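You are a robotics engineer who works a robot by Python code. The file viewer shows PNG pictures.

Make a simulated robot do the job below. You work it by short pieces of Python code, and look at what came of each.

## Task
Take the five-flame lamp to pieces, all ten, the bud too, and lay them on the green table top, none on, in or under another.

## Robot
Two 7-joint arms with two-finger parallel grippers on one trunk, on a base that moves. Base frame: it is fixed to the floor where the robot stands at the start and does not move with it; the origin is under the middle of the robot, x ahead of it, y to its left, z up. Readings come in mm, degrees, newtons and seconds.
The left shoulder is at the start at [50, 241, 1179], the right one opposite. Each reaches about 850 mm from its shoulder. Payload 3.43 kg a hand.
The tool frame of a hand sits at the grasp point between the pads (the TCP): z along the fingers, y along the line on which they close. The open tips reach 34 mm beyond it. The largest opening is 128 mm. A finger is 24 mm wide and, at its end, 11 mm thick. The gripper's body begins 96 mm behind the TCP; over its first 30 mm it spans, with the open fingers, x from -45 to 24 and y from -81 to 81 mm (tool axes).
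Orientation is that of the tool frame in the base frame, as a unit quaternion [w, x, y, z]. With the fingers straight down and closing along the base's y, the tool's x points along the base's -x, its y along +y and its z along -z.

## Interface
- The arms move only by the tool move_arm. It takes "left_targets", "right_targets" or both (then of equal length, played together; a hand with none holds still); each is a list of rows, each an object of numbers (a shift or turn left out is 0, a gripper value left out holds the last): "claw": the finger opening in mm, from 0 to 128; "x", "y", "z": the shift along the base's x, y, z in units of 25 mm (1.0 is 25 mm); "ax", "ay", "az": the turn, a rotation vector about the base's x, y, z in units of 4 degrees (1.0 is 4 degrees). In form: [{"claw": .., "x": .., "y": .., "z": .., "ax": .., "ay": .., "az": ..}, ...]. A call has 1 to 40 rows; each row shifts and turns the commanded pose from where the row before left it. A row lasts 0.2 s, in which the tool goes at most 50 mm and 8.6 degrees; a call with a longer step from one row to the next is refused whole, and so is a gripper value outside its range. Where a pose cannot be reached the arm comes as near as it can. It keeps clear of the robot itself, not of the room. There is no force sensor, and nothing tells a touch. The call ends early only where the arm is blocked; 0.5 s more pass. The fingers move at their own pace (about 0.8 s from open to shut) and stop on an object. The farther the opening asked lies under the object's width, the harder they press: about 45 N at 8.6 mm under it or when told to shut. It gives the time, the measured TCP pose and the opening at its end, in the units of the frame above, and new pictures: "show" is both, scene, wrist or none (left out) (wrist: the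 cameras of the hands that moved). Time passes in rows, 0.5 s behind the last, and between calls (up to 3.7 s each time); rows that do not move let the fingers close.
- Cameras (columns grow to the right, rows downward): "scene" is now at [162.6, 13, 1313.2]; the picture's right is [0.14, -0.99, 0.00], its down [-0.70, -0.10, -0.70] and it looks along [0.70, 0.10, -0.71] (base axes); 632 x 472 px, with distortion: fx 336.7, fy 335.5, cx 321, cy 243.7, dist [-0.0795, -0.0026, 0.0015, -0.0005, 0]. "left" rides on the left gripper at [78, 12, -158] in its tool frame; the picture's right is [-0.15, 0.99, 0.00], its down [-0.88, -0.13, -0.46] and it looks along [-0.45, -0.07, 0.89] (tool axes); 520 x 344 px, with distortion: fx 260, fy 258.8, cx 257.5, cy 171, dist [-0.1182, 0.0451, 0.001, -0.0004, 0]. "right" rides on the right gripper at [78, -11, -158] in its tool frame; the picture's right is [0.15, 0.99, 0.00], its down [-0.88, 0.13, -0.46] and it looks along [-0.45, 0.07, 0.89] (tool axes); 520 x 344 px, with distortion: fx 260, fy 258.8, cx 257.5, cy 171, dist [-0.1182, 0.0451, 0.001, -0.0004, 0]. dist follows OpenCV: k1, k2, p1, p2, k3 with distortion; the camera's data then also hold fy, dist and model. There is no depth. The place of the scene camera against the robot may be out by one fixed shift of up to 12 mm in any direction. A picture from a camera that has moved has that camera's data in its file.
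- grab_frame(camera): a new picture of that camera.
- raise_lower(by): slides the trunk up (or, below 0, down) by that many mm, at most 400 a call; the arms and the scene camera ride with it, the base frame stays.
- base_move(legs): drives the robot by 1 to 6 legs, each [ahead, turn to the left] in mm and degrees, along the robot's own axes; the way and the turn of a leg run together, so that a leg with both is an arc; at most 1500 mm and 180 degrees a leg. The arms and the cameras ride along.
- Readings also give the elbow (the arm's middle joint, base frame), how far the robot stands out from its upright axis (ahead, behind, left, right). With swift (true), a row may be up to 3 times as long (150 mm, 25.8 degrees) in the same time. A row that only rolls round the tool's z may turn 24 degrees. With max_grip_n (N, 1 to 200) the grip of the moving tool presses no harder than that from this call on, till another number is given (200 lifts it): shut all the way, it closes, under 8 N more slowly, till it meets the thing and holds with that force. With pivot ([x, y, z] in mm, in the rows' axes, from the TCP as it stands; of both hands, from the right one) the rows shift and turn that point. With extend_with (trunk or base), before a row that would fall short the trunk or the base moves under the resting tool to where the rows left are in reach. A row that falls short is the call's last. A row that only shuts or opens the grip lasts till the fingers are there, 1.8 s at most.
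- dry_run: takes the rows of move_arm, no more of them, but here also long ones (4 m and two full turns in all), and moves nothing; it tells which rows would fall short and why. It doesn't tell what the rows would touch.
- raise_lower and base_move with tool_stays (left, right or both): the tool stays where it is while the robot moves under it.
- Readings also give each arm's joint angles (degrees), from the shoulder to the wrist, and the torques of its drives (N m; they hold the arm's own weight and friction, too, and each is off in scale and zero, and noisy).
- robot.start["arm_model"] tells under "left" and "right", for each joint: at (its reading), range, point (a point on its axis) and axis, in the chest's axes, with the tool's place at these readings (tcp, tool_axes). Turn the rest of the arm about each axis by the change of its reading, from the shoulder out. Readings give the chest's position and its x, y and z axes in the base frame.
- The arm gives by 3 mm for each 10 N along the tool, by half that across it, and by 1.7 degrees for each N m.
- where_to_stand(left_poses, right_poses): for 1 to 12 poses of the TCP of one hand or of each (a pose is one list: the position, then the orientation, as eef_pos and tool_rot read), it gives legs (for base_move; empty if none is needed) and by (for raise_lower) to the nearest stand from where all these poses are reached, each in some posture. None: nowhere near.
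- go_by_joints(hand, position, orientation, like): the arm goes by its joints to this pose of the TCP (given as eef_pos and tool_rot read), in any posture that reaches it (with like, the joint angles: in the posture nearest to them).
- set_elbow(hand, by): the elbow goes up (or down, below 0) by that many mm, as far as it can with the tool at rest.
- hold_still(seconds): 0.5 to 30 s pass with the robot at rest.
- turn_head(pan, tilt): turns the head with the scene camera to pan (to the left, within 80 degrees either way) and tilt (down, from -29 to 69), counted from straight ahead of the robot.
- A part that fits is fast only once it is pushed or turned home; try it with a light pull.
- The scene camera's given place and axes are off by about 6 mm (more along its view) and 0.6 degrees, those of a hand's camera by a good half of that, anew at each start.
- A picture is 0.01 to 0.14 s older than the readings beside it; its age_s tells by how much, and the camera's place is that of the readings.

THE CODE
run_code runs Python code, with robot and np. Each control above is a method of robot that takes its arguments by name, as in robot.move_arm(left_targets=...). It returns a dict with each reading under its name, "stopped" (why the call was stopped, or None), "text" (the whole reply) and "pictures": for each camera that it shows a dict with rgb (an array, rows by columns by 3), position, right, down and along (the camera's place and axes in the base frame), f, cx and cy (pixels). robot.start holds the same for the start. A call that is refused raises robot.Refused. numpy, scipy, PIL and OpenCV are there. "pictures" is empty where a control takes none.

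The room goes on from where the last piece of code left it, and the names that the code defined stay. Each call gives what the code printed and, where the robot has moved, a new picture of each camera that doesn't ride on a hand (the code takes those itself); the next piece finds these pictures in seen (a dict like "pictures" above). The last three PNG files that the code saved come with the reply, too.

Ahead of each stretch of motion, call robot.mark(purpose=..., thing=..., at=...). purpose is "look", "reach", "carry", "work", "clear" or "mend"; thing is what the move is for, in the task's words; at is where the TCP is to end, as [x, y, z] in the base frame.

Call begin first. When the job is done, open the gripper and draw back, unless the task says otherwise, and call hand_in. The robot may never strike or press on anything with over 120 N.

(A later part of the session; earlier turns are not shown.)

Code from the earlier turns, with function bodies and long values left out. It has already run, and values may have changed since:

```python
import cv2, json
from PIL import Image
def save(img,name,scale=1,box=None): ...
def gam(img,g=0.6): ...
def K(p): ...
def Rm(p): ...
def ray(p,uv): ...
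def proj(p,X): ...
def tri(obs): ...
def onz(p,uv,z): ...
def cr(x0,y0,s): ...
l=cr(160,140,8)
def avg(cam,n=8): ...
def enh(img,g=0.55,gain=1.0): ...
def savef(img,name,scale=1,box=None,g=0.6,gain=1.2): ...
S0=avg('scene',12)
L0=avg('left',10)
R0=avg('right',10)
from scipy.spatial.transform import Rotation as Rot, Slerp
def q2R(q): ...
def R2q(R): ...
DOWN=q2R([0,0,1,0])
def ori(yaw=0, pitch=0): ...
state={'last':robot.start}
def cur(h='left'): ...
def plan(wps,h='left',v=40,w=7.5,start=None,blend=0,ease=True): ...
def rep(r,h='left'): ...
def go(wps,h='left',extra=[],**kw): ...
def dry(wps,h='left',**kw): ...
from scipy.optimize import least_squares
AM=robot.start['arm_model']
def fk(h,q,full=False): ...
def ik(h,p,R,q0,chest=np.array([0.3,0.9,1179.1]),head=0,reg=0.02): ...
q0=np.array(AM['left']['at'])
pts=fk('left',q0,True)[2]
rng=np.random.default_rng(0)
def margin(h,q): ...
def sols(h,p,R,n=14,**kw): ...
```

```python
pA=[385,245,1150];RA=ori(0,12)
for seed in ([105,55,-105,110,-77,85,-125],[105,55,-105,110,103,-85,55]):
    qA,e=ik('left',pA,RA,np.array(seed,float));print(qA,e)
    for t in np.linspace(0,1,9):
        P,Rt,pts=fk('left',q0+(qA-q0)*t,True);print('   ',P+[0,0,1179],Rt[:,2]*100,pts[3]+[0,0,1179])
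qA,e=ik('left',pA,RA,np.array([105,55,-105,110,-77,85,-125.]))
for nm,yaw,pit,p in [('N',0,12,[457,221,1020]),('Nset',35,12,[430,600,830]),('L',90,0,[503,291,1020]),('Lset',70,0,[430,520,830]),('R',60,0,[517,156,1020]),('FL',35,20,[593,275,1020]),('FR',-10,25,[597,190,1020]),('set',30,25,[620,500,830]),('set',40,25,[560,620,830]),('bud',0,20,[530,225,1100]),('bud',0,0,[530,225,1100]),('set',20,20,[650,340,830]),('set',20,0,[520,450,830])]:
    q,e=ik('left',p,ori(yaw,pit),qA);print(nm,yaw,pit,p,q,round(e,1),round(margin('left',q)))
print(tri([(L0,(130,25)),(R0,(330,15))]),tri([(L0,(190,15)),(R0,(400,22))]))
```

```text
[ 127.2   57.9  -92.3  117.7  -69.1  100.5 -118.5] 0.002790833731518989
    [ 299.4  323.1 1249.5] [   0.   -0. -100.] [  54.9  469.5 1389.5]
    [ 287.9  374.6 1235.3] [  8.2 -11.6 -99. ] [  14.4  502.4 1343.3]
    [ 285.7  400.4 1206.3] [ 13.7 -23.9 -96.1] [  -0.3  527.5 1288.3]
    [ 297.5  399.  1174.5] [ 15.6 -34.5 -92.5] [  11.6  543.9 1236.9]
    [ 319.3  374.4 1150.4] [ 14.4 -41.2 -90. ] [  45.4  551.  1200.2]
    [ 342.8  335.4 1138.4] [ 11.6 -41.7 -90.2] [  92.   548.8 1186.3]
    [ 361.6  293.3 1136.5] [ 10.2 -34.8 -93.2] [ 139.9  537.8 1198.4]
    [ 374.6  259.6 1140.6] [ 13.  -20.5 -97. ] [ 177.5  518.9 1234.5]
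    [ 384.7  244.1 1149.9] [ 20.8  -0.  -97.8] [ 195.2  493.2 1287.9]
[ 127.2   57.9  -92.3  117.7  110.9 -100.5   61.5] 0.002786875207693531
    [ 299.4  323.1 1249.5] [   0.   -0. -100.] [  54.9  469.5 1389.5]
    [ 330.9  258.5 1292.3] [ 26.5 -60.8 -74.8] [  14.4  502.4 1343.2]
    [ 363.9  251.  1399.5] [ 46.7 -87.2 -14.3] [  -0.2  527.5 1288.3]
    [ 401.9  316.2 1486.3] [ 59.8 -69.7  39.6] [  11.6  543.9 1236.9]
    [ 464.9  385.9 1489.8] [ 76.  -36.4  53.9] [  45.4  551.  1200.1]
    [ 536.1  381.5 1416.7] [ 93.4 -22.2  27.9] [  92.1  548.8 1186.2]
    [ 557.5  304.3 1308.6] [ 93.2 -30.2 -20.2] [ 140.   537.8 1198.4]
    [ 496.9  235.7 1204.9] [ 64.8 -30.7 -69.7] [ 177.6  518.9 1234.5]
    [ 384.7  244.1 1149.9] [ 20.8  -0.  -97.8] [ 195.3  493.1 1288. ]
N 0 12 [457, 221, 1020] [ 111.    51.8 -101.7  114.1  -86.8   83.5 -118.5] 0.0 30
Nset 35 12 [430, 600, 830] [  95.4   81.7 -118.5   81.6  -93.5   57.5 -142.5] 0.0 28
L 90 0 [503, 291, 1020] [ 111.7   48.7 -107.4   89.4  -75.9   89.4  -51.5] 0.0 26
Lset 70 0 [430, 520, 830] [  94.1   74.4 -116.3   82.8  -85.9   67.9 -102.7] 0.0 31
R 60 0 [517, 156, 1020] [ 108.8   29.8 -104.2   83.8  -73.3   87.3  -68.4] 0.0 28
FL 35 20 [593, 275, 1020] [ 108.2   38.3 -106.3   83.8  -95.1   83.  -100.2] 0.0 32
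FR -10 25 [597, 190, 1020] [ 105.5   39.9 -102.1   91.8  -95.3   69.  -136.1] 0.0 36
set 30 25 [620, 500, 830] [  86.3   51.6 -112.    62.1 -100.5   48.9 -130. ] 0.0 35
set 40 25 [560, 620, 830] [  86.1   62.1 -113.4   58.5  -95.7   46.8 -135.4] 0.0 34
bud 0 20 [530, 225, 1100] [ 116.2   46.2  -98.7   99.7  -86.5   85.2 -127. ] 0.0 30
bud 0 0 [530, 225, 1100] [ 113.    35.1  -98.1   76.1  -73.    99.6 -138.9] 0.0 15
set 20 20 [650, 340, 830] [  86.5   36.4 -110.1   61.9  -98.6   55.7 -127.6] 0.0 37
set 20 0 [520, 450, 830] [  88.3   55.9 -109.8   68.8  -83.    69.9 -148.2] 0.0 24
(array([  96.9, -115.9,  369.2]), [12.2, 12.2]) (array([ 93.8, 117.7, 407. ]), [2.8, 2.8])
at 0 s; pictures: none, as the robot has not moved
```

```python
pA=[405,235,1120];RA=ori(0,12)
qA,e=ik('left',pA,RA,np.array([112,55,-95,115,-77,92,-120.]));print(qA)
robot.mark(purpose='reach',thing='near cup of the lamp',at=pA)
r=robot.go_by_joints(hand='left',position=pA,orientation=R2q(RA),like=[float(x) for x in qA]);state['last']=r;rep(r)
L1=avg('left',6);S1=avg('scene',4)
savef(L1['rgb'],'a.png',2.5,g=0.7,gain=1.3)
```

```text
[ 119.9   56.2  -90.7  117.5  -74.5   97.9 -117.7]
t 4.4 stopped None left [405.5, 234.9, 1120.7] rpy [ -0.1 -12.   -0.2] grip 128.1 
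  q [116.9, 56.3, -86.9, 117.3, -75.3, 99.7, -117.6] 
  tau [9.06, -2.62, 5.87, -2.47, -0.18, -0.04, -0.09] elbow [217.5, 487.4, 1264.8] chest [-0.5, -0.3, 1177.4]
at 4 s; pictures: scene, a.png
```

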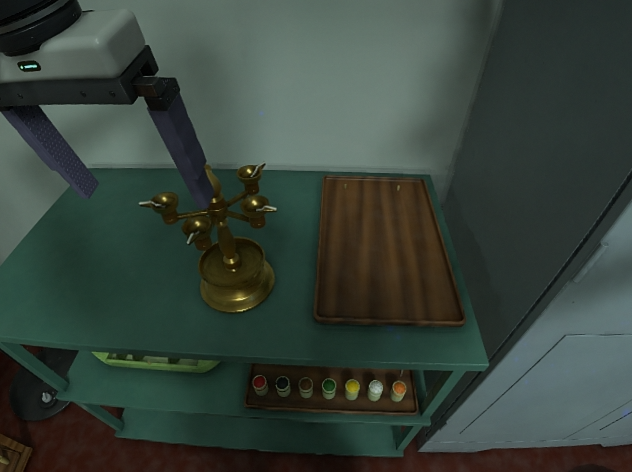

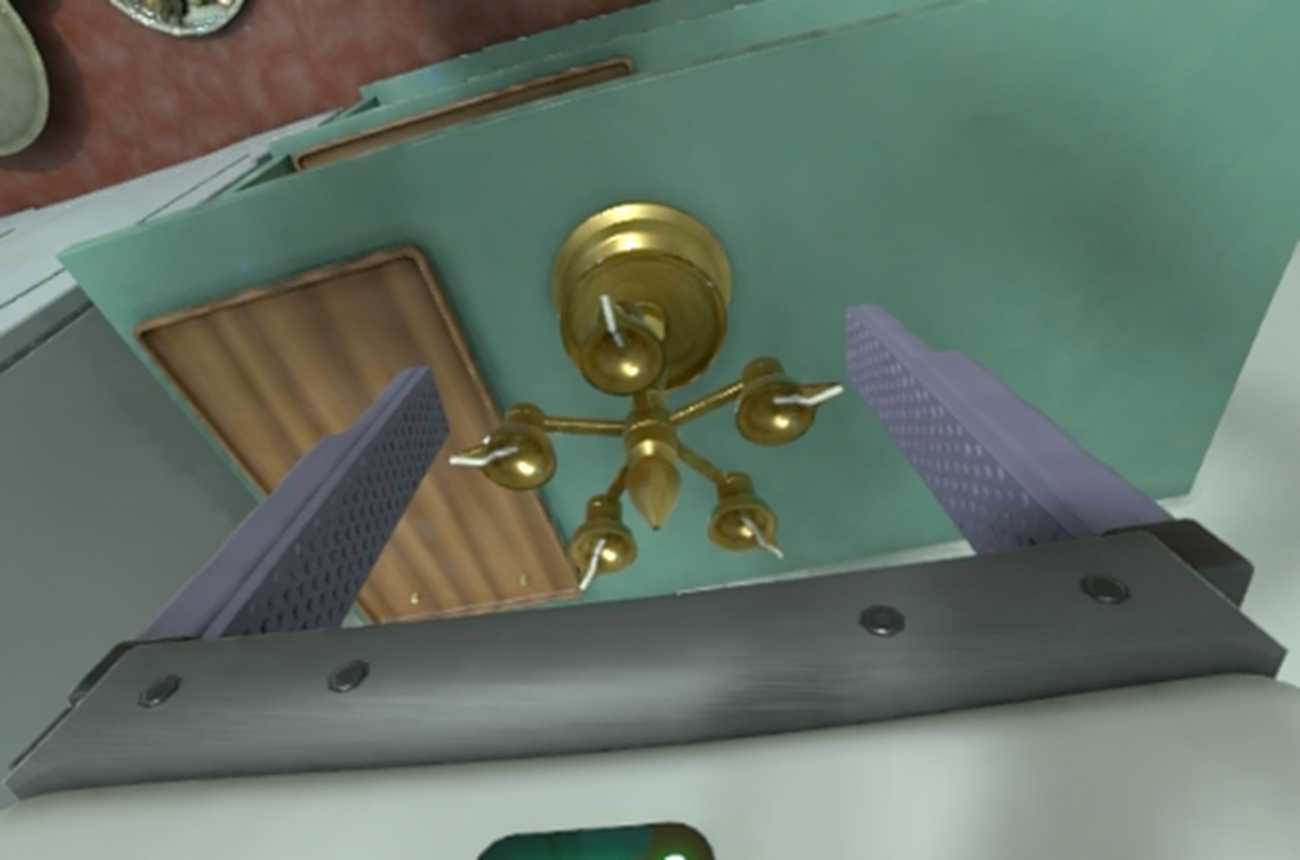

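```python
def tool2w(r,X,h='left'): return np.array(r[h+'_eef_pos'])+q2R(r[h+'_tool_rot']).apply(X)
def drawpts(p,pts,name,scale,box,g=0.7,gain=1.3,rad=2,lines=[]):
    img=p['rgb'][box[1]:box[3],box[0]:box[2]].astype(float)
    im=np.clip(cv2.resize(enh(img,g,gain),None,fx=scale,fy=scale,interpolation=cv2.INTER_LANCZOS4),0,255).astype(np.uint8).copy()
    f=lambda X:((proj(p,X)-box[:2]+.5)*scale-.5)
    if len(pts):
        for u,v in f(pts): cv2.circle(im,(int(round(u)),int(round(v))),rad,(255,0,0),-1)
    for ln in lines:
        for u,v in f(ln): cv2.circle(im,(int(round(u)),int(round(v))),1,(255,0,255),-1)
    Image.fromarray(im).save(name)
r1=state['last']
tips=np.array([[sx*12,sy*y,34] for sx in(-1,1) for sy in(-1,1) for y in(64,75)],float)
drawpts(L1,tool2w(r1,tips),'a.png',7,(150,105,365,245))
drawpts(S1,tool2w(r1,tips),'b.png',8,(55,150,235,225),gain=2)
savef(L1['rgb'],'c.png',10,(210,70,305,165),g=0.7,gain=1.3)
print({k:v for k,v in S1.items() if k!='rgb'});print({k:v for k,v in L1.items() if k!='rgb'})
```

```text
{'position': array([ 162.6,   13.2, 1312.6]), 'right': array([ 0.1, -1. ,  0. ]), 'down': array([-0.7, -0.1, -0.7]), 'along': array([ 0.7,  0.1, -0.7]), 'f': 336.7, 'cx': 321.0, 'cy': 243.7, 'fy': 335.5, 'dist': array([-0.1, -0. ,  0. , -0. ,  0. ]), 'model': 'radial', 'age_s': 0.062}
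{'position': array([ 296.5,  245.8, 1260.1]), 'right': array([0.1, 1. , 0. ]), 'down': array([ 0.8, -0.1,  0.6]), 'along': array([ 0.6, -0.1, -0.8]), 'f': 260.0, 'cx': 257.5, 'cy': 171.0, 'fy': 258.8, 'dist': array([-0.1,  0. ,  0. , -0. ,  0. ]), 'model': 'radial', 'age_s': 0.097}
at 4 s; pictures: a.png, b.png, c.png
```

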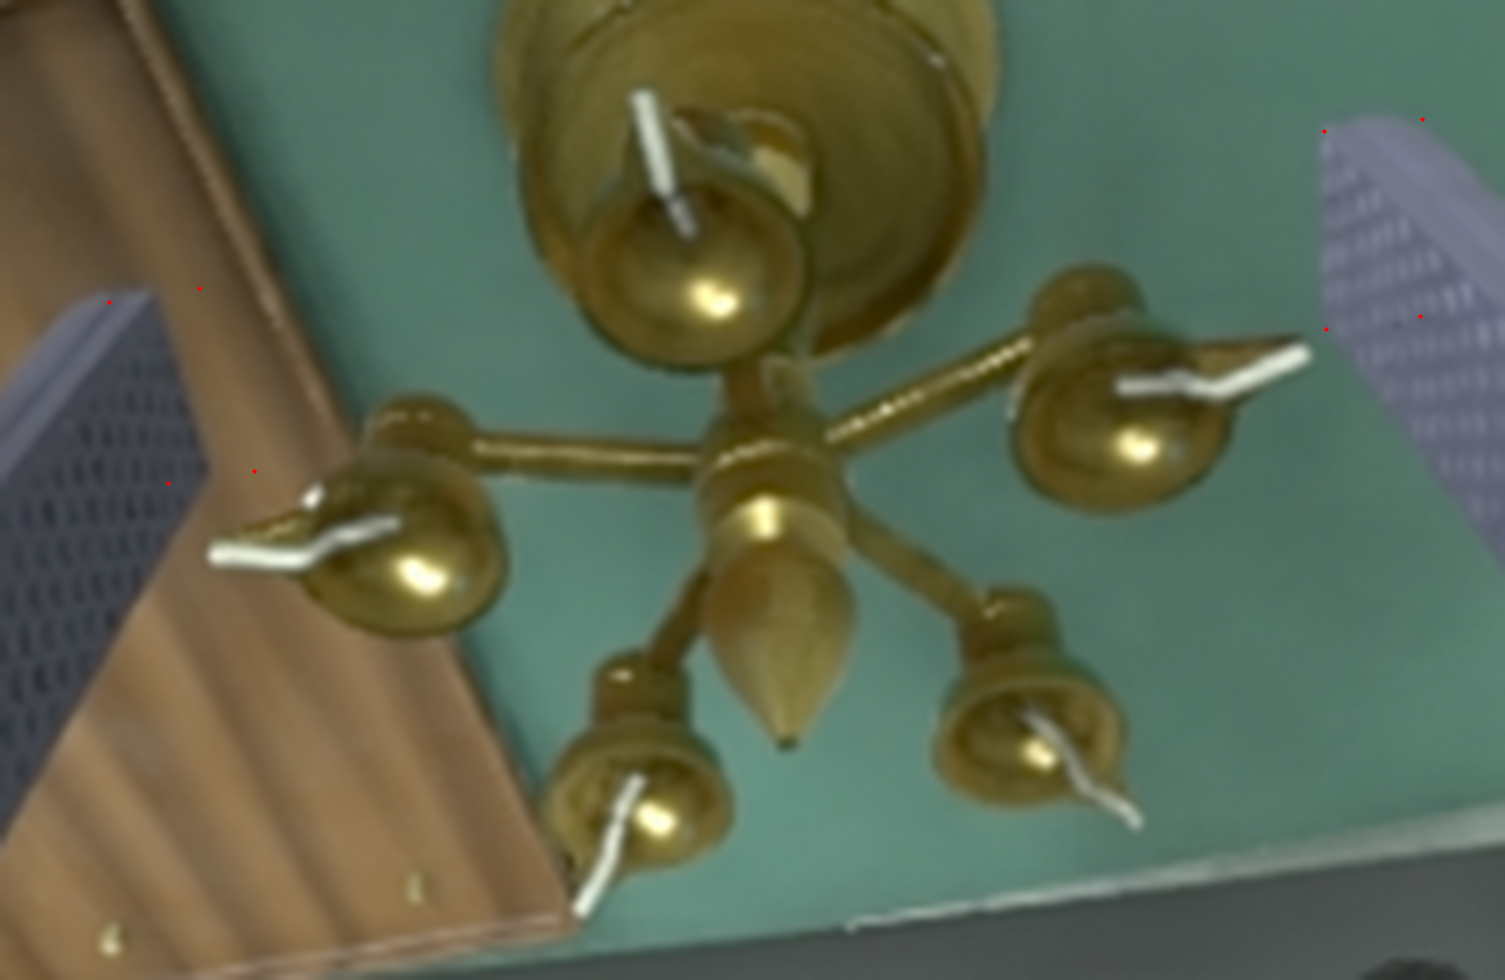

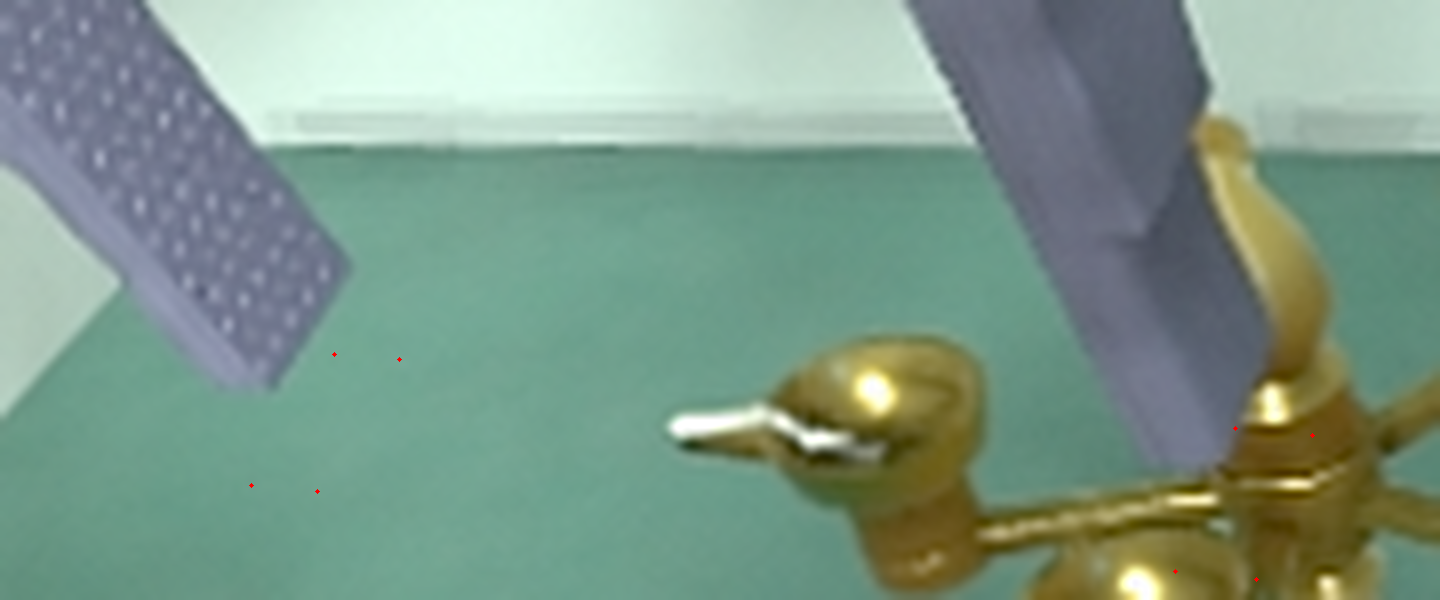

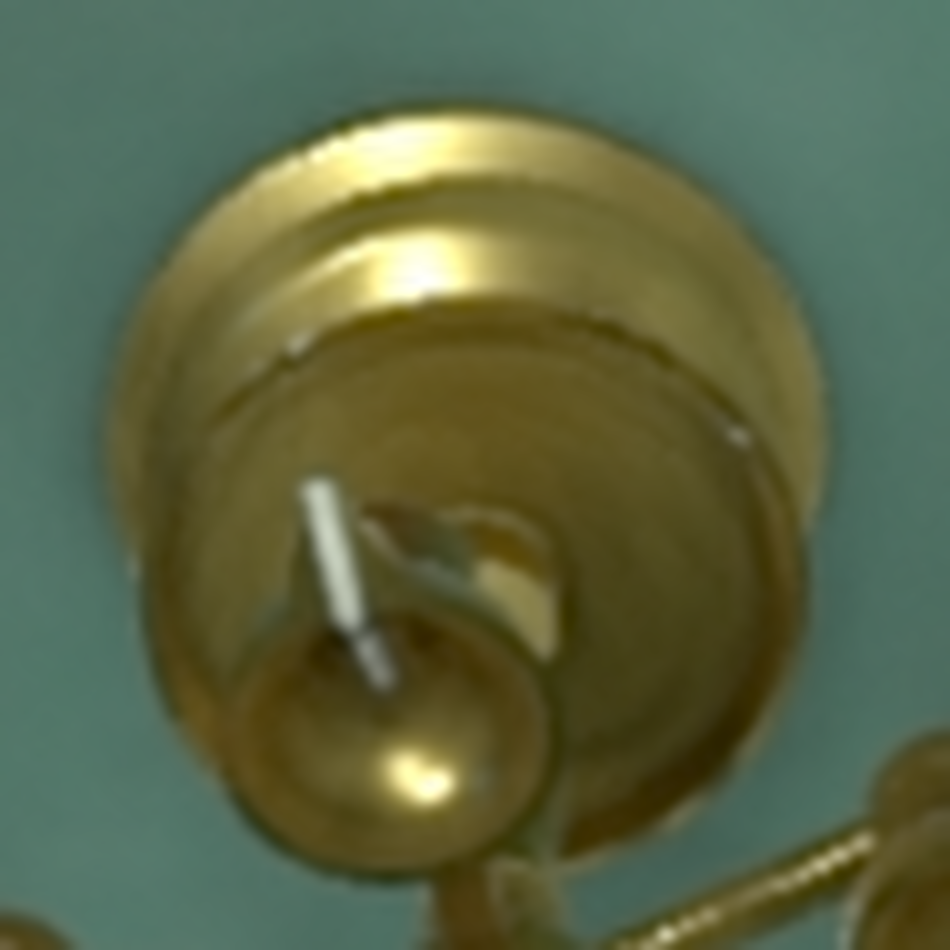

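```python
def corr(p,c):
    # c: 3 shift (camera axes, mm) + 3 rot (camera axes, deg)
    R=Rm(p);q=dict(p);q['position']=np.array(p['position'])+R.T@c[:3]
    R2=Rot.from_rotvec(np.radians(c[3:6])).as_matrix().T@R
    q['right'],q['down'],q['along']=R2;return q
views={'S0':(S0,'scene'),'L0':(L0,'left'),'R0':(R0,'right'),'L1':(L1,'left'),'S1':(S1,'scene')}
s9=cr(132,155,9);l1=cr(150,105,7);r9=cr(405,165,9);s8=cr(55,150,8);l25=cr(0,0,2.5)
obs={
'wL':{'S0':s9(68,438),'L0':l(905,497),'L1':l1(1303,353)},
'wN':{'S0':s9(505,795),'L0':l(394,309),'L1':l1(643,97)},
'wR':{'S0':s9(1293,487),'L0':l(88,643),'L1':l1(216,553),'R0':r9(592,650)},
'wFL':{'S0':s9(543,58),'L1':l1(1137,822),'R0':r9(983,1042)},
'wFR':{'S0':s9(1193,78),'L1':l1(582,910)},
'iL':{'S0':s9(297,466),'L0':l(783,521),'L1':l1(1121,386)},
'iN':{'S0':s9(603,696),'L0':l(441,400),'L1':l1(689,230)},
'iR':{'S0':s9(1122,501),'L0':l(229,624),'L1':l1(395,522)},
'iFL':{'S0':s9(608,184),'L1':l1(1030,713),'R0':r9(917,928)},
'iFR':{'S0':s9(1074,200),'L1':l1(638,780)},
'bud':{'L0':l(503,790),'L1':l1(788,742),'S0':s9(680,135)},
'tNR':{'S0':(488,365),'L0':(67,160),'R0':(293,133),'L1':l25(58,257)},
'tFL':{'S0':(87,168),'L1':l25(1190,494)},
'pin1':{'S0':(345.3,186.5),'L1':l1(416,888)},
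'pin2':{'S0':(398.3,188.3),'L1':l1(111,940)},
}
# fingertip corners: (view, reading, sx, sy, uv)
fobs=[('L1',r1,1,-1,l1(153,290)),('L1',r1,-1,-1,l1(210,470)),('L1',r1,1,1,l1(1322,127)),('L1',r1,-1,1,l1(1322,312)),
      ('S1',r1,1,1,s8(272,390)),('S1',r1,-1,1,s8(352,265))]
def bundle(verbose=True):
    names=list(obs);X0=np.array([tri([(views[v][0],uv) for v,uv in obs[n].items()])[0] for n in names])
    vn=[v for v in views if views[v][1]=='left']
    def unpack(x):
        return {'scene':x[:6],'left':x[6:12],'right':x[12:18]},x[18:21],x[21:21+6*len(vn)].reshape(-1,6),x[21+6*len(vn):].reshape(-1,3)
    def f(x,det=False):
        C,fg,dv,X=unpack(x);V={k:corr(p,C[c]+(dv[vn.index(k)] if k in vn else 0)) for k,(p,c) in views.items()};res=[];D={}
        for n,Xi in zip(names,X):
            for v,uv in obs[n].items():
                e=proj(V[v],Xi)[0]-uv;res+=list(e/(1.0 if n[0]=='t' or n=='bud' else 0.5));D[n,v]=e
        for v,rd,sx,sy,uv in fobs:
            e=proj(V[v],tool2w(rd,[sx*(12+fg[0]),sy*(rd['left_grip_width']/2+fg[1]),34+fg[2]]))[0]-uv;res+=list(e/0.7);D['f%d%d'%(sx,sy),v]=e
        res+=list(C['scene']/[8,8,8,.5,.5,.5])+list(C['left']/[2.5,2.5,3,.3,.3,.3])+list(C['right']/[2.5,2.5,3,.3,.3,.3])+list(fg/[.7,1.,2.])+list((dv/[.5,.5,.5,.1,.1,.1]).ravel())
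        return D if det else np.array(res)
    s=least_squares(f,np.r_[np.zeros(21+6*len(vn)),X0.ravel()],loss='soft_l1',f_scale=2)
    C,fg,dv,X=unpack(s.x)
    if verbose:
        with np.printoptions(precision=2): print(C,fg)
        for n,Xi in zip(names,X): print(n,Xi)
        print({k:np.round(v,1).tolist() for k,v in f(s.x,True).items() if np.linalg.norm(v)>0.9})
    return C,dict(zip(names,X))
CC,PT=bundle()
```

```text
{'scene': array([ 3.66, 13.55, -0.76,  0.14,  0.23,  0.03]), 'left': array([2.32, 1.23, 2.48, 0.06, 0.05, 0.08]), 'right': array([-0.51, -0.11,  0.96, -0.05, -0.1 , -0.02])} [-0.55  1.19 -1.61]
wL [ 496.3  324.6 1002.6]
wN [ 430.1  218.7 1000.3]
wR [ 510.   121.6 1002.2]
wFL [ 616.3  292.8 1004.3]
wFR [ 625.6  167.8 1003.1]
iL [508.4 294.2 989.5]
iN [462.5 220.4 988.8]
iR [517.7 153.  989.9]
iFL [592.8 272.6 991.3]
iFR [600.  185.3 990.3]
bud [ 538.   225.  1040.8]
tNR [ 427.3 -236.5  776.5]
tFL [880.5 806.  787.1]
pin1 [860.6  41.4 800.5]
pin2 [872.7 -93.  800.6]
{}
at 4 s; pictures: none, as the robot has not moved
```

```python
def V(k): p,c=views[k];return corr(p,CC[c])
def circ(c,r,z,n=48): a=np.linspace(0,2*np.pi,n,endpoint=False);return np.c_[c[0]+r*np.cos(a),c[1]+r*np.sin(a),np.full(n,z)]
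def fitcirc(ob,x0,fix={}):
    rays=[ray(V(v),uv) for v,uvs in ob.items() for uv in uvs]
    def f(x):
        x=x.copy()
        for k,v in fix.items(): x[k]=v
        return np.array([np.linalg.norm((o+d*(x[2]-o[2])/d[2])[:2]-x[:2])-x[3] for o,d in rays])
    s=least_squares(f,np.array(x0,float));x=s.x
    for k,v in fix.items(): x[k]=v
    return x,np.abs(s.fun).max().round(1)
s10=cr(190,215,10);l10=cr(210,70,10)
M=lambda f,pts:[f(*p) for p in pts]
print('base',fitcirc({'S0':M(s10,[(103,720),(150,860),(280,955),(450,982),(640,925),(780,800),(850,640),(815,520)]),'L1':M(l10,[(108,440),(150,290),(280,160),(460,106),(640,155),(780,280),(828,430)]),'R0':M(r9,[(120,330),(170,210),(290,105),(420,73),(530,115),(180,440)])},[536,225,790,62]))
print('dish',fitcirc({'S0':M(s10,[(85,510),(130,375),(230,290),(480,217),(620,255),(720,340),(750,430),(150,660),(350,725),(560,680)]),'L1':M(l10,[(140,590),(215,425),(430,295),(620,320),(765,435),(808,590),(760,740),(640,845)]),'R0':M(r9,[(262,410),(330,280),(520,207),(640,235),(682,320),(400,552),(300,515)])},[536,225,850,52]))
print('cupL',fitcirc({'S0':M(s9,[(330,333),(400,360),(415,410),(250,350),(195,390),(340,478)]),'L1':M(l1,[(1013,440),(1045,495),(1110,514),(1190,487),(1232,425),(1060,365)])},[509,292,1000,18]))
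print('cupR',fitcirc({'S0':M(s9,[(975,460),(1020,392),(1120,363),(1200,385),(1230,430),(1080,520)]),'L1':M(l1,[(508,560),(485,610),(410,638),(335,610),(300,570),(480,505)])},[518,155,1000,18]))
print('cupN',fitcirc({'S0':M(s9,[(447,660),(490,590),(600,553),(690,575),(712,625)]),'L1':M(l1,[(580,280),(610,340),(690,370),(770,345),(808,270),(780,205),(610,205)])},[464,220,1000,18]))
print('cupFR',fitcirc({'S0':M(s9,[(942,175),(985,115),(1070,92),(1165,160),(1040,228),(970,212),(1120,205)]),'L1':M(l1,[(548,810),(580,762),(650,745),(715,770),(733,810),(700,855),(650,868)])},[597,187,1000,18]))
print('cupFL',fitcirc({'S0':M(s9,[(485,170),(530,105),(630,78),(700,100),(540,212),(590,216)]),'L1':M(l1,[(933,750),(960,700),(1030,673),(1100,690),(1128,735),(1020,807),(960,790)])},[591,271,1000,18]))
```

```text
base (array([537.2, 224.6, 785. ,  72.1]), np.float64(2.2))
dish (array([537.8, 225. , 844.7,  61.9]), np.float64(7.4))
cupL (array([ 510.6,  292.3, 1000. ,   20.7]), np.float64(1.6))
cupR (array([ 518.8,  155.3, 1001.1,   20.1]), np.float64(1.0))
cupN (array([ 463.7,  220.8, 1001.1,   19.5]), np.float64(0.9))
cupFR (array([ 596.2,  186.3, 1002. ,   20.5]), np.float64(1.7))
cupFL (array([ 590.4,  270.7, 1001.9,   21.3]), np.float64(1.9))
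at 4 s; pictures: none, as the robot has not moved
```

```python
def zdir(R): return R.apply([0,0,1])
RN=ori(2,12);cN=np.array([463.9,220.6,999.]);gN=cN-15*zdir(RN)
robot.mark(purpose='reach',thing='near cup of the lamp',at=gN.tolist())
r2=go([dict(p=gN-50*zdir(RN),R=RN,claw=62,v=25),dict(p=gN,v=18)],blend=0.6)
L2=avg('left',6);S2=avg('scene',4)
views['L2']=(L2,'left');views['S2']=(S2,'scene')
cups={'N':(463.7,220.8),'L':(510.6,292.3),'R':(518.8,155.3),'FR':(596.2,186.3),'FL':(590.4,270.7)}
def tipsof(r,h='left'): 
    g=r[h+'_grip_width']/2+1.2
    return tool2w(r,[[sx*11.5,sy*g,32.4] for sx in(-1,1) for sy in(-1,1)],h)
drawpts(V('L2'),list(tipsof(r2))+[PT[k] for k in PT if k[0] in 'wib'],'a.png',6,(140,80,390,260),lines=[circ(c,20,1001) for c in cups.values()])
drawpts(V('S2'),list(tipsof(r2)),'b.png',7,(125,150,295,300),gain=2)
```

```text
t 6.0 stopped None left [460.1, 220.8, 1012.5] rpy [  0.2 -11.7   2.3] grip 62.2 
  q [104.3, 51.8, -95.1, 113.5, -90.2, 87.0, -116.2] 
  tau [11.32, -0.4, 6.29, -0.84, -0.26, -0.14, -0.04] elbow [253.8, 469.8, 1232.3] chest [0.4, -1.6, 1180.3]
at 6 s; pictures: scene, a.png, b.png
```

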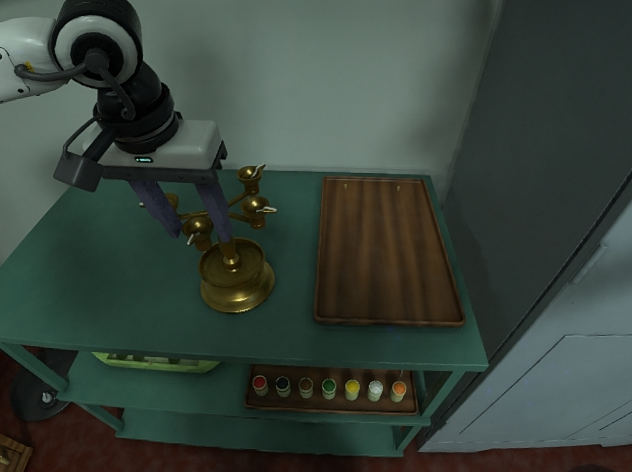

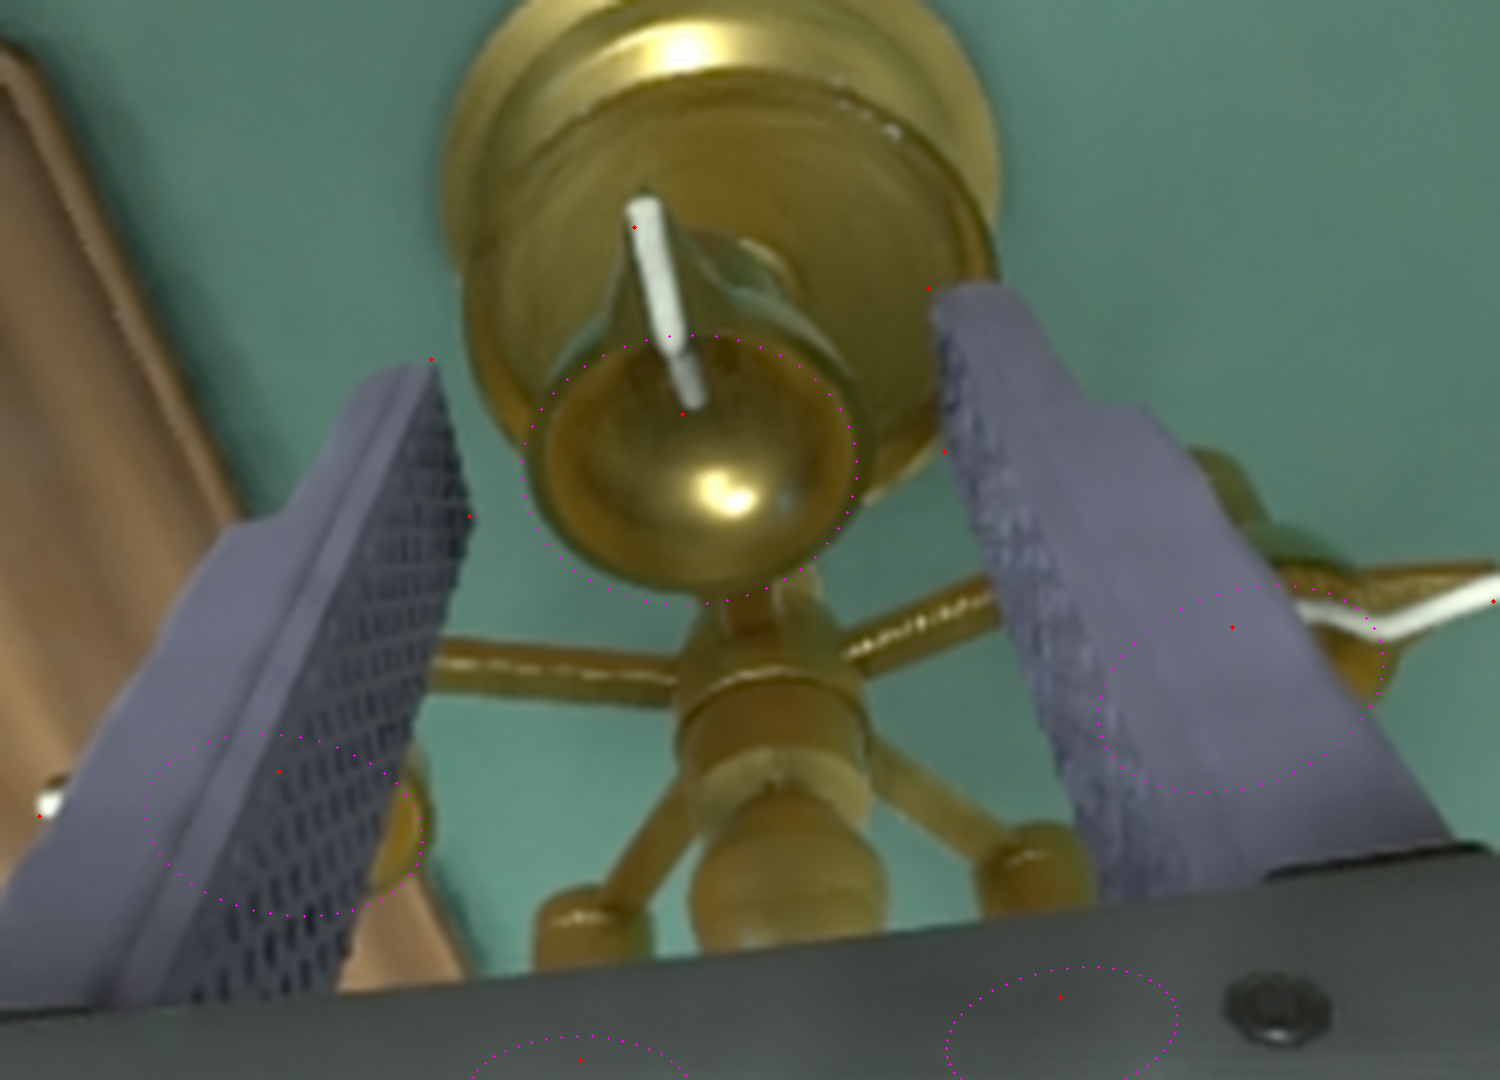

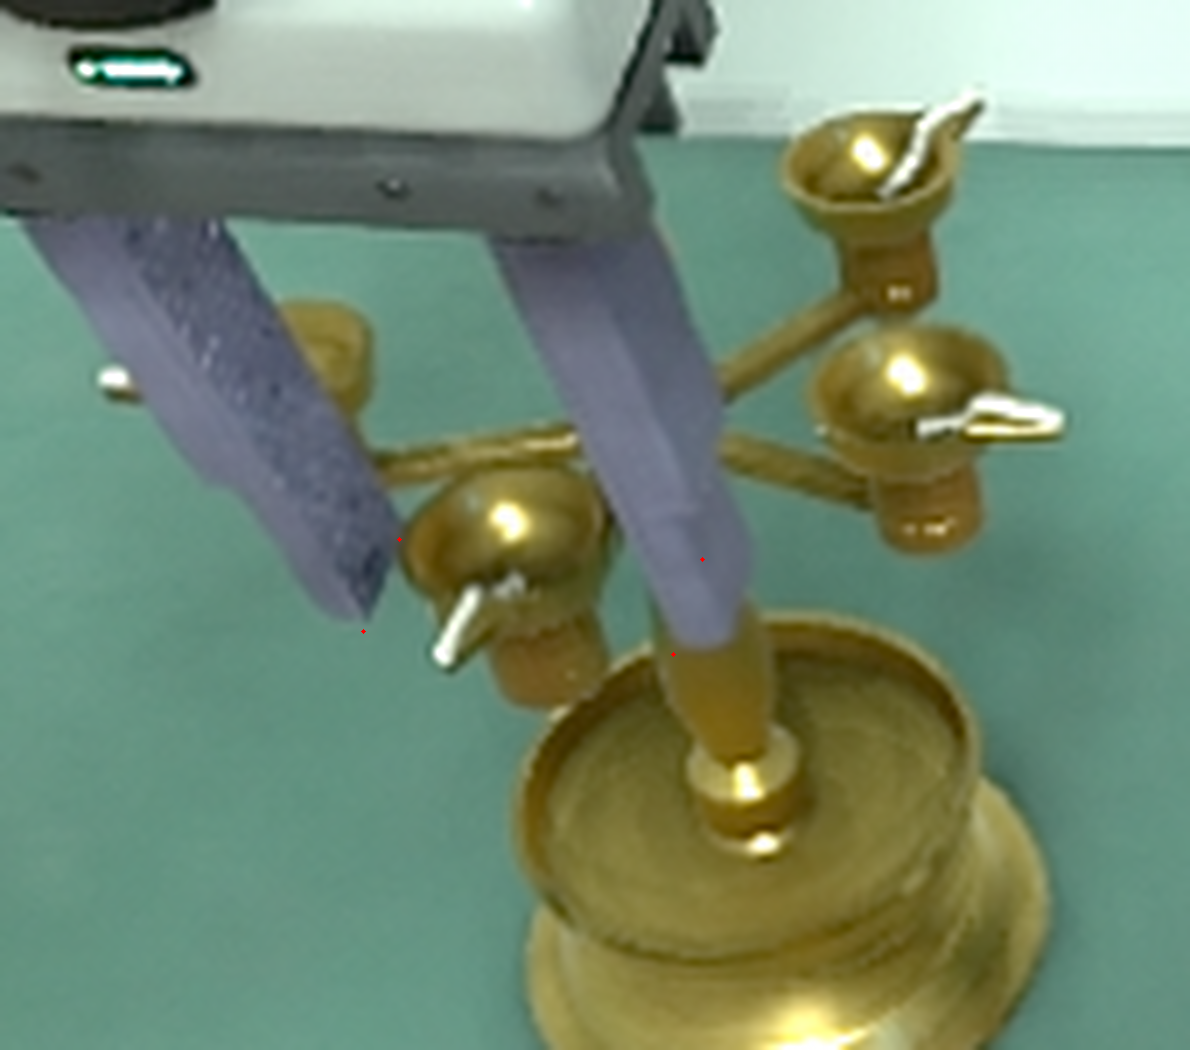

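```python
l2=cr(140,80,6);s7=cr(125,150,7)
obs['wN']['L2']=l2(644,206);obs['iN']['L2']=l2(693,401);obs['wR']['L2']=l2(46,804)
obs['wN']['S2']=s7(443,658);obs['wR']['S2']=s7(1057,420);obs['wL']['S2']=s7(105,380);obs['iR']['S2']=s7(922,429);obs['iFR']['S2']=s7(886,191);obs['wFR']['S2']=s7(980,100)
fobs+=[('L2',r2,1,-1,l2(435,364)),('L2',r2,-1,-1,l2(476,520)),('L2',r2,1,1,l2(932,293)),('S2',r2,1,1,s7(366,622)),('S2',r2,-1,1,s7(402,525))]
CC,PT=bundle()
c,e=fitcirc({'L2':M(l2,[(526,460),(560,540),(620,580),(700,596),(790,572),(850,515),(872,450),(850,380),(548,385)])},[464,220,1001,20],{3:20.3});print(c,e)
def w2tool(r,X,h='left'): return q2R(r[h+'_tool_rot']).inv().apply(np.array(X)-r[h+'_eef_pos'])
print(w2tool(r2,c[:3]))
print('dish',fitcirc({'S2':M(s7,[(513,820),(540,730),(620,655),(790,612),(900,640),(960,700),(980,750),(560,915),(700,965),(850,930)]),'L2':M(l2,[(463,310),(490,210),(600,105),(740,70),(880,105),(965,200),(997,280),(515,445),(900,480)]),'L1':M(l10,[(140,590),(215,425),(430,295),(620,320),(765,435),(808,590),(760,740),(640,845)])},[536,225,850,52]))
print('base',fitcirc({'S0':M(s10,[(103,720),(150,860),(280,955),(450,982),(640,925),(780,800),(850,640),(815,520)]),'L1':M(l10,[(108,440),(150,290),(280,160),(460,106),(640,155),(780,280),(828,430)]),'L2':M(l2,[(440,180),(465,70),(520,5),(940,30),(1000,160)])},[536,225,790,62]))
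```

```text
{'scene': array([ 4.54, 11.2 , -1.08, -0.38,  0.07,  0.18]), 'left': array([1.47, 3.12, 2.47, 0.55, 0.18, 0.09]), 'right': array([-0.81, -0.87,  0.95,  0.07, -0.13, -0.01])} [-0.58  1.13 -1.97]
wL [ 495.4  325.2 1001.6]
wN [428.6 219.1 999.6]
wR [ 509.5  121.8 1000.1]
wFL [ 616.1  293.6 1001.8]
wFR [625.7 168.3 999.5]
iL [507.5 294.8 988.3]
iN [461.5 221.  987.6]
iR [516.9 153.4 988.1]
iFL [592.6 273.4 988.8]
iFR [599.8 185.8 987.9]
bud [ 537.5  225.4 1039.3]
tNR [ 425.6 -237.1  772.6]
tFL [886.8 817.9 776.7]
pin1 [860.9  42.3 793.1]
pin2 [873.4 -92.9 792.6]
{('f-11', 'L1'): [0.2, 1.2]}
[ 460.3  221.8 1003.1   20.3] 0.3
[1.6 1.  9.3]
dish (array([534. , 226. , 847.1,  60.5]), np.float64(1.6))
base (array([534.9, 225.7, 784.2,  72.2]), np.float64(1.7))
at 6 s; pictures: none, as the robot has not moved
```

```python
p,R=cur()
robot.mark(purpose='work',thing='near cup of the lamp',at=(p+[-0.5,1,8]).tolist())
rows=[dict(x=-0.5/25,y=1/25,claw=48),dict(claw=0),dict(claw=0),dict(),dict(),dict(z=2/25),dict(z=3/25),dict(z=3/25)]
r3=robot.move_arm(left_targets=rows,max_grip_n=20);state['last']=r3;rep(r3)
L3=avg('left',4);S3=avg('scene',4)
savef(L3['rgb'],'a.png',6,(140,80,390,260),g=0.7,gain=1.3)
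savef(S3['rgb'],'b.png',7,(125,150,295,320),g=0.7,gain=2)
```

```text
t 9.1 stopped None left [459.9, 221.8, 1020.2] rpy [  0.1 -11.7   2.2] grip 41.0 
  q [104.9, 51.9, -94.6, 113.2, -89.4, 87.8, -116.5] 
  tau [11.65, -1.49, 6.51, -1.3, -0.18, -0.07, -0.07] elbow [249.6, 475.7, 1233.9] chest [0.4, -1.6, 1180.3]
at 9 s; pictures: scene, a.png, b.png
```

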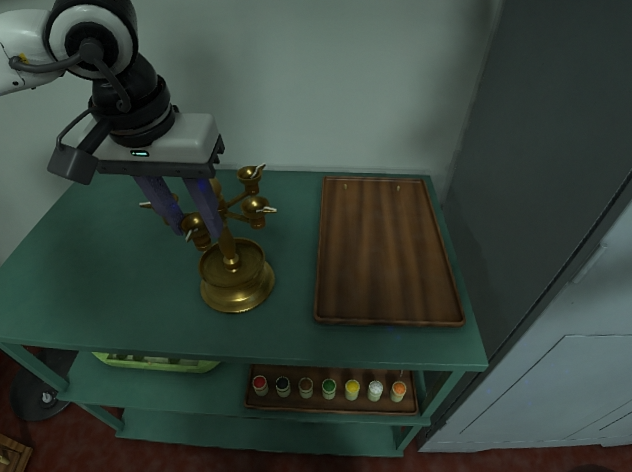

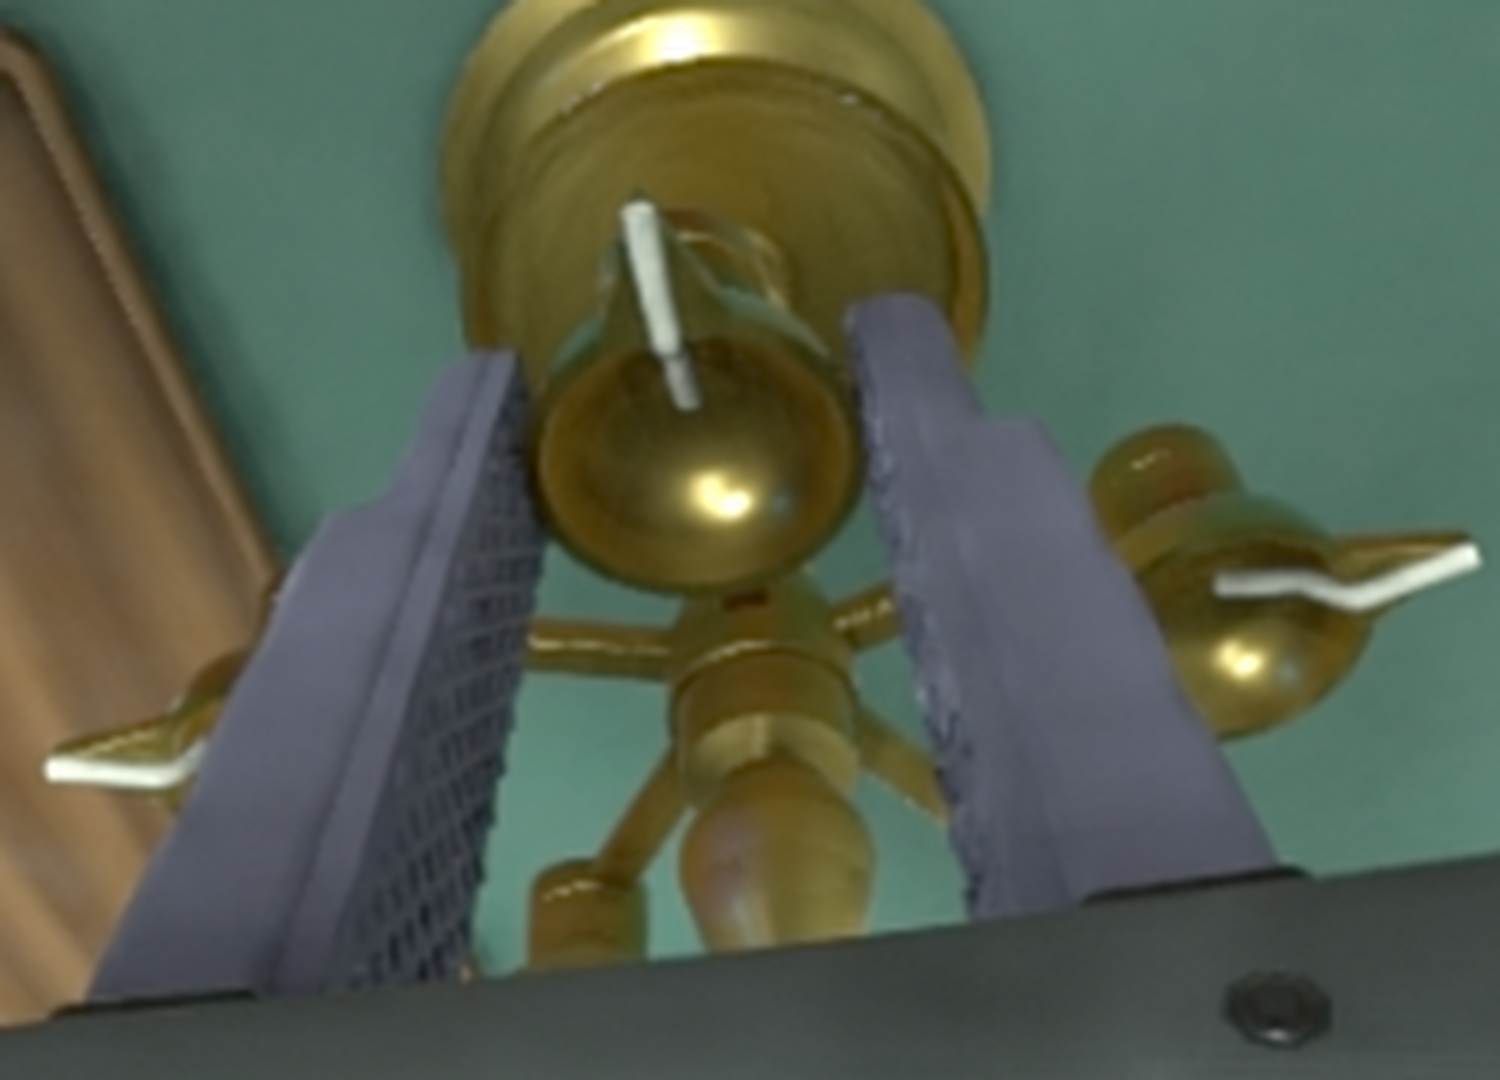

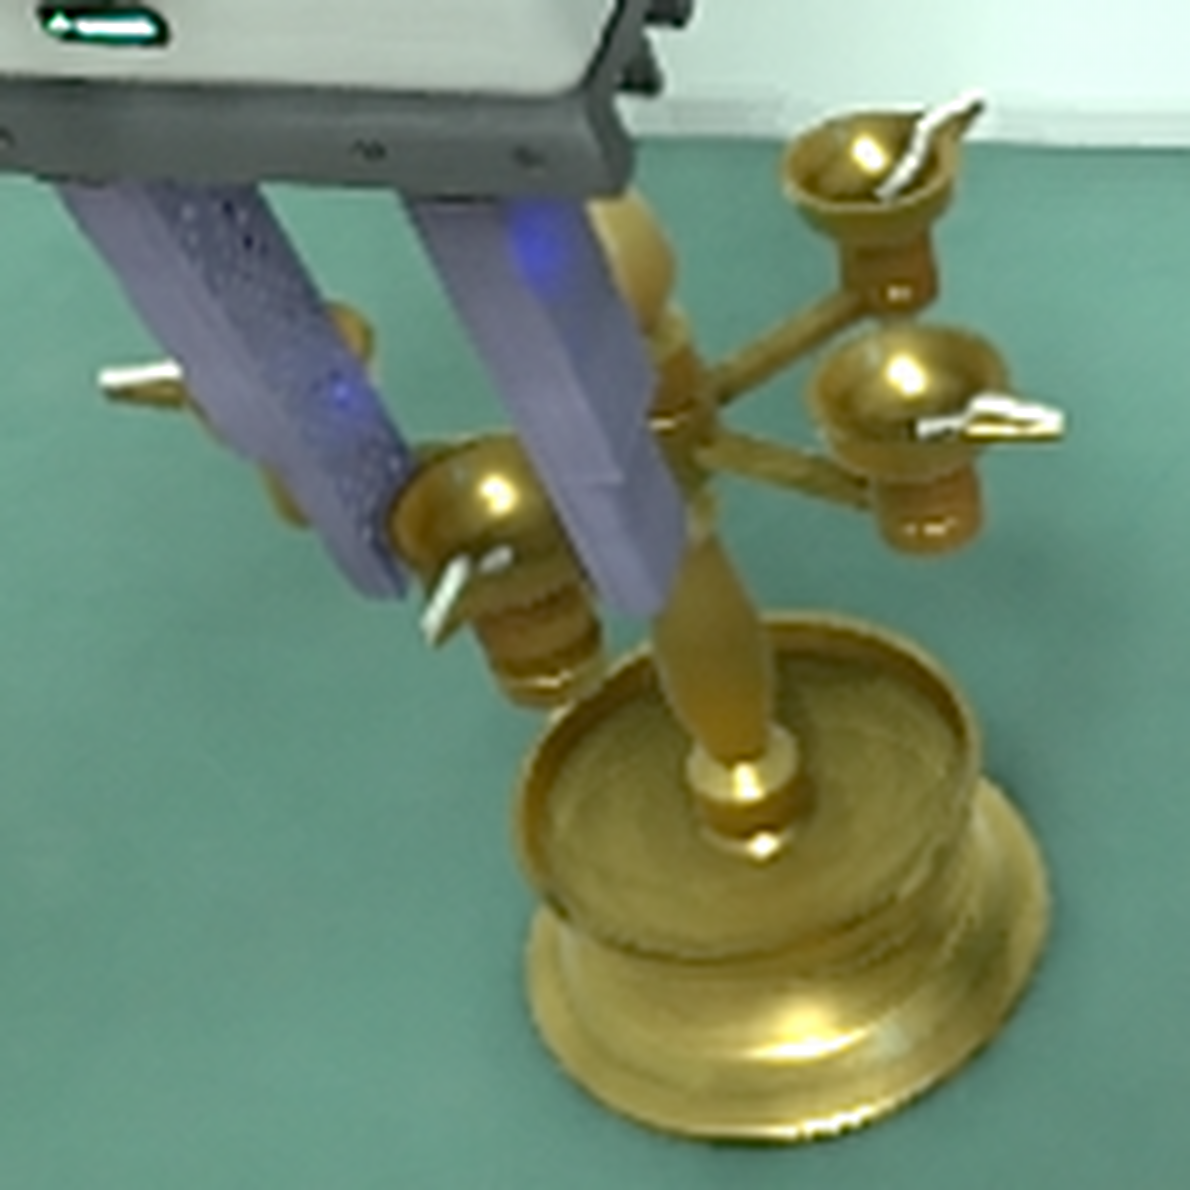

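```python
views['L3']=(L3,'left');views['S3']=(S3,'scene')
AX=np.array([535.8,225.8])
def front_h(v,uv,c,r):
    # height at which the ray meets the near side of an upright cylinder
    o,d=ray(V(v),uv);a=d[:2]@d[:2];b=2*d[:2]@(o[:2]-c);cc=(o[:2]-c)@(o[:2]-c)-r*r
    t=(-b-np.sqrt(max(b*b-4*a*cc,0)))/2/a;return (o+t*d)
cN2=np.array([463.,221.3])
for nm,uv in dict(sleeve_bot=(530,672),boss_top=(530,688),boss_bot=(530,707),sleeve_top=(510,608)).items(): print(nm,front_h('S3',s7(*uv),cN2,12.5))
print('pole',onz(V('L0'),(410,65),20),onz(V('S0'),(46,398),20), tri([(V('L0'),(410,65)),(V('S0'),(46,398))]))
# table front edge: subpixel edge points in several views
def edgepts(v,A,B,n=40,half=5,sign=0):
    p=V(v);img=p['rgb'].astype(np.float32);out=[]
    for t in np.linspace(0,1,n):
        X=A+(B-A)*t;uv=proj(p,X)[0];uv2=proj(p,X+(B-A)*.01)[0];tg=(uv2-uv)/np.linalg.norm(uv2-uv);nr=np.array([-tg[1],tg[0]])
        if not(8<uv[0]<img.shape[1]-8 and 8<uv[1]<img.shape[0]-8):continue
        ss=np.arange(-half,half+.01,.25);prof=0
        for k in(-2,-1,0,1,2):
            P=uv+np.outer(ss,nr)+k*tg;prof=prof+cv2.remap(img,P[:,0:1].astype(np.float32),P[:,1:2].astype(np.float32),cv2.INTER_CUBIC)[:,0]
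        g=np.linalg.norm(np.gradient(prof,axis=0),axis=1);i=np.argmax(g);out.append((t,uv+ss[i]*nr,g[i]))
    return out
A_=np.array([425.6,-237,777.]);B_=np.array([331,752,777.])
ln=[A_+(B_-A_)*t for t in np.linspace(0,1,60)]
drawpts(V('L0'),[],'a.png',3,(40,30,480,200),lines=[ln])
drawpts(V('S0'),[],'b.png',3,(0,300,520,420),lines=[ln],gain=2)
drawpts(V('L3'),[],'c.png',3,(0,0,520,344),lines=[ln])
```

```text
sleeve_bot [450.9 218.1 972.9]
boss_top [450.7 219.3 968.4]
boss_bot [450.5 220.8 962.7]
sleeve_top [451.1 217.5 990.8]
pole [ 415.1 1110.4   20. ] [ 414.5 1131.    20. ] (array([ 404.2, 1076.1,   82.3]), [2.4, 2.4])
at 9 s; pictures: a.png, b.png, c.png
```

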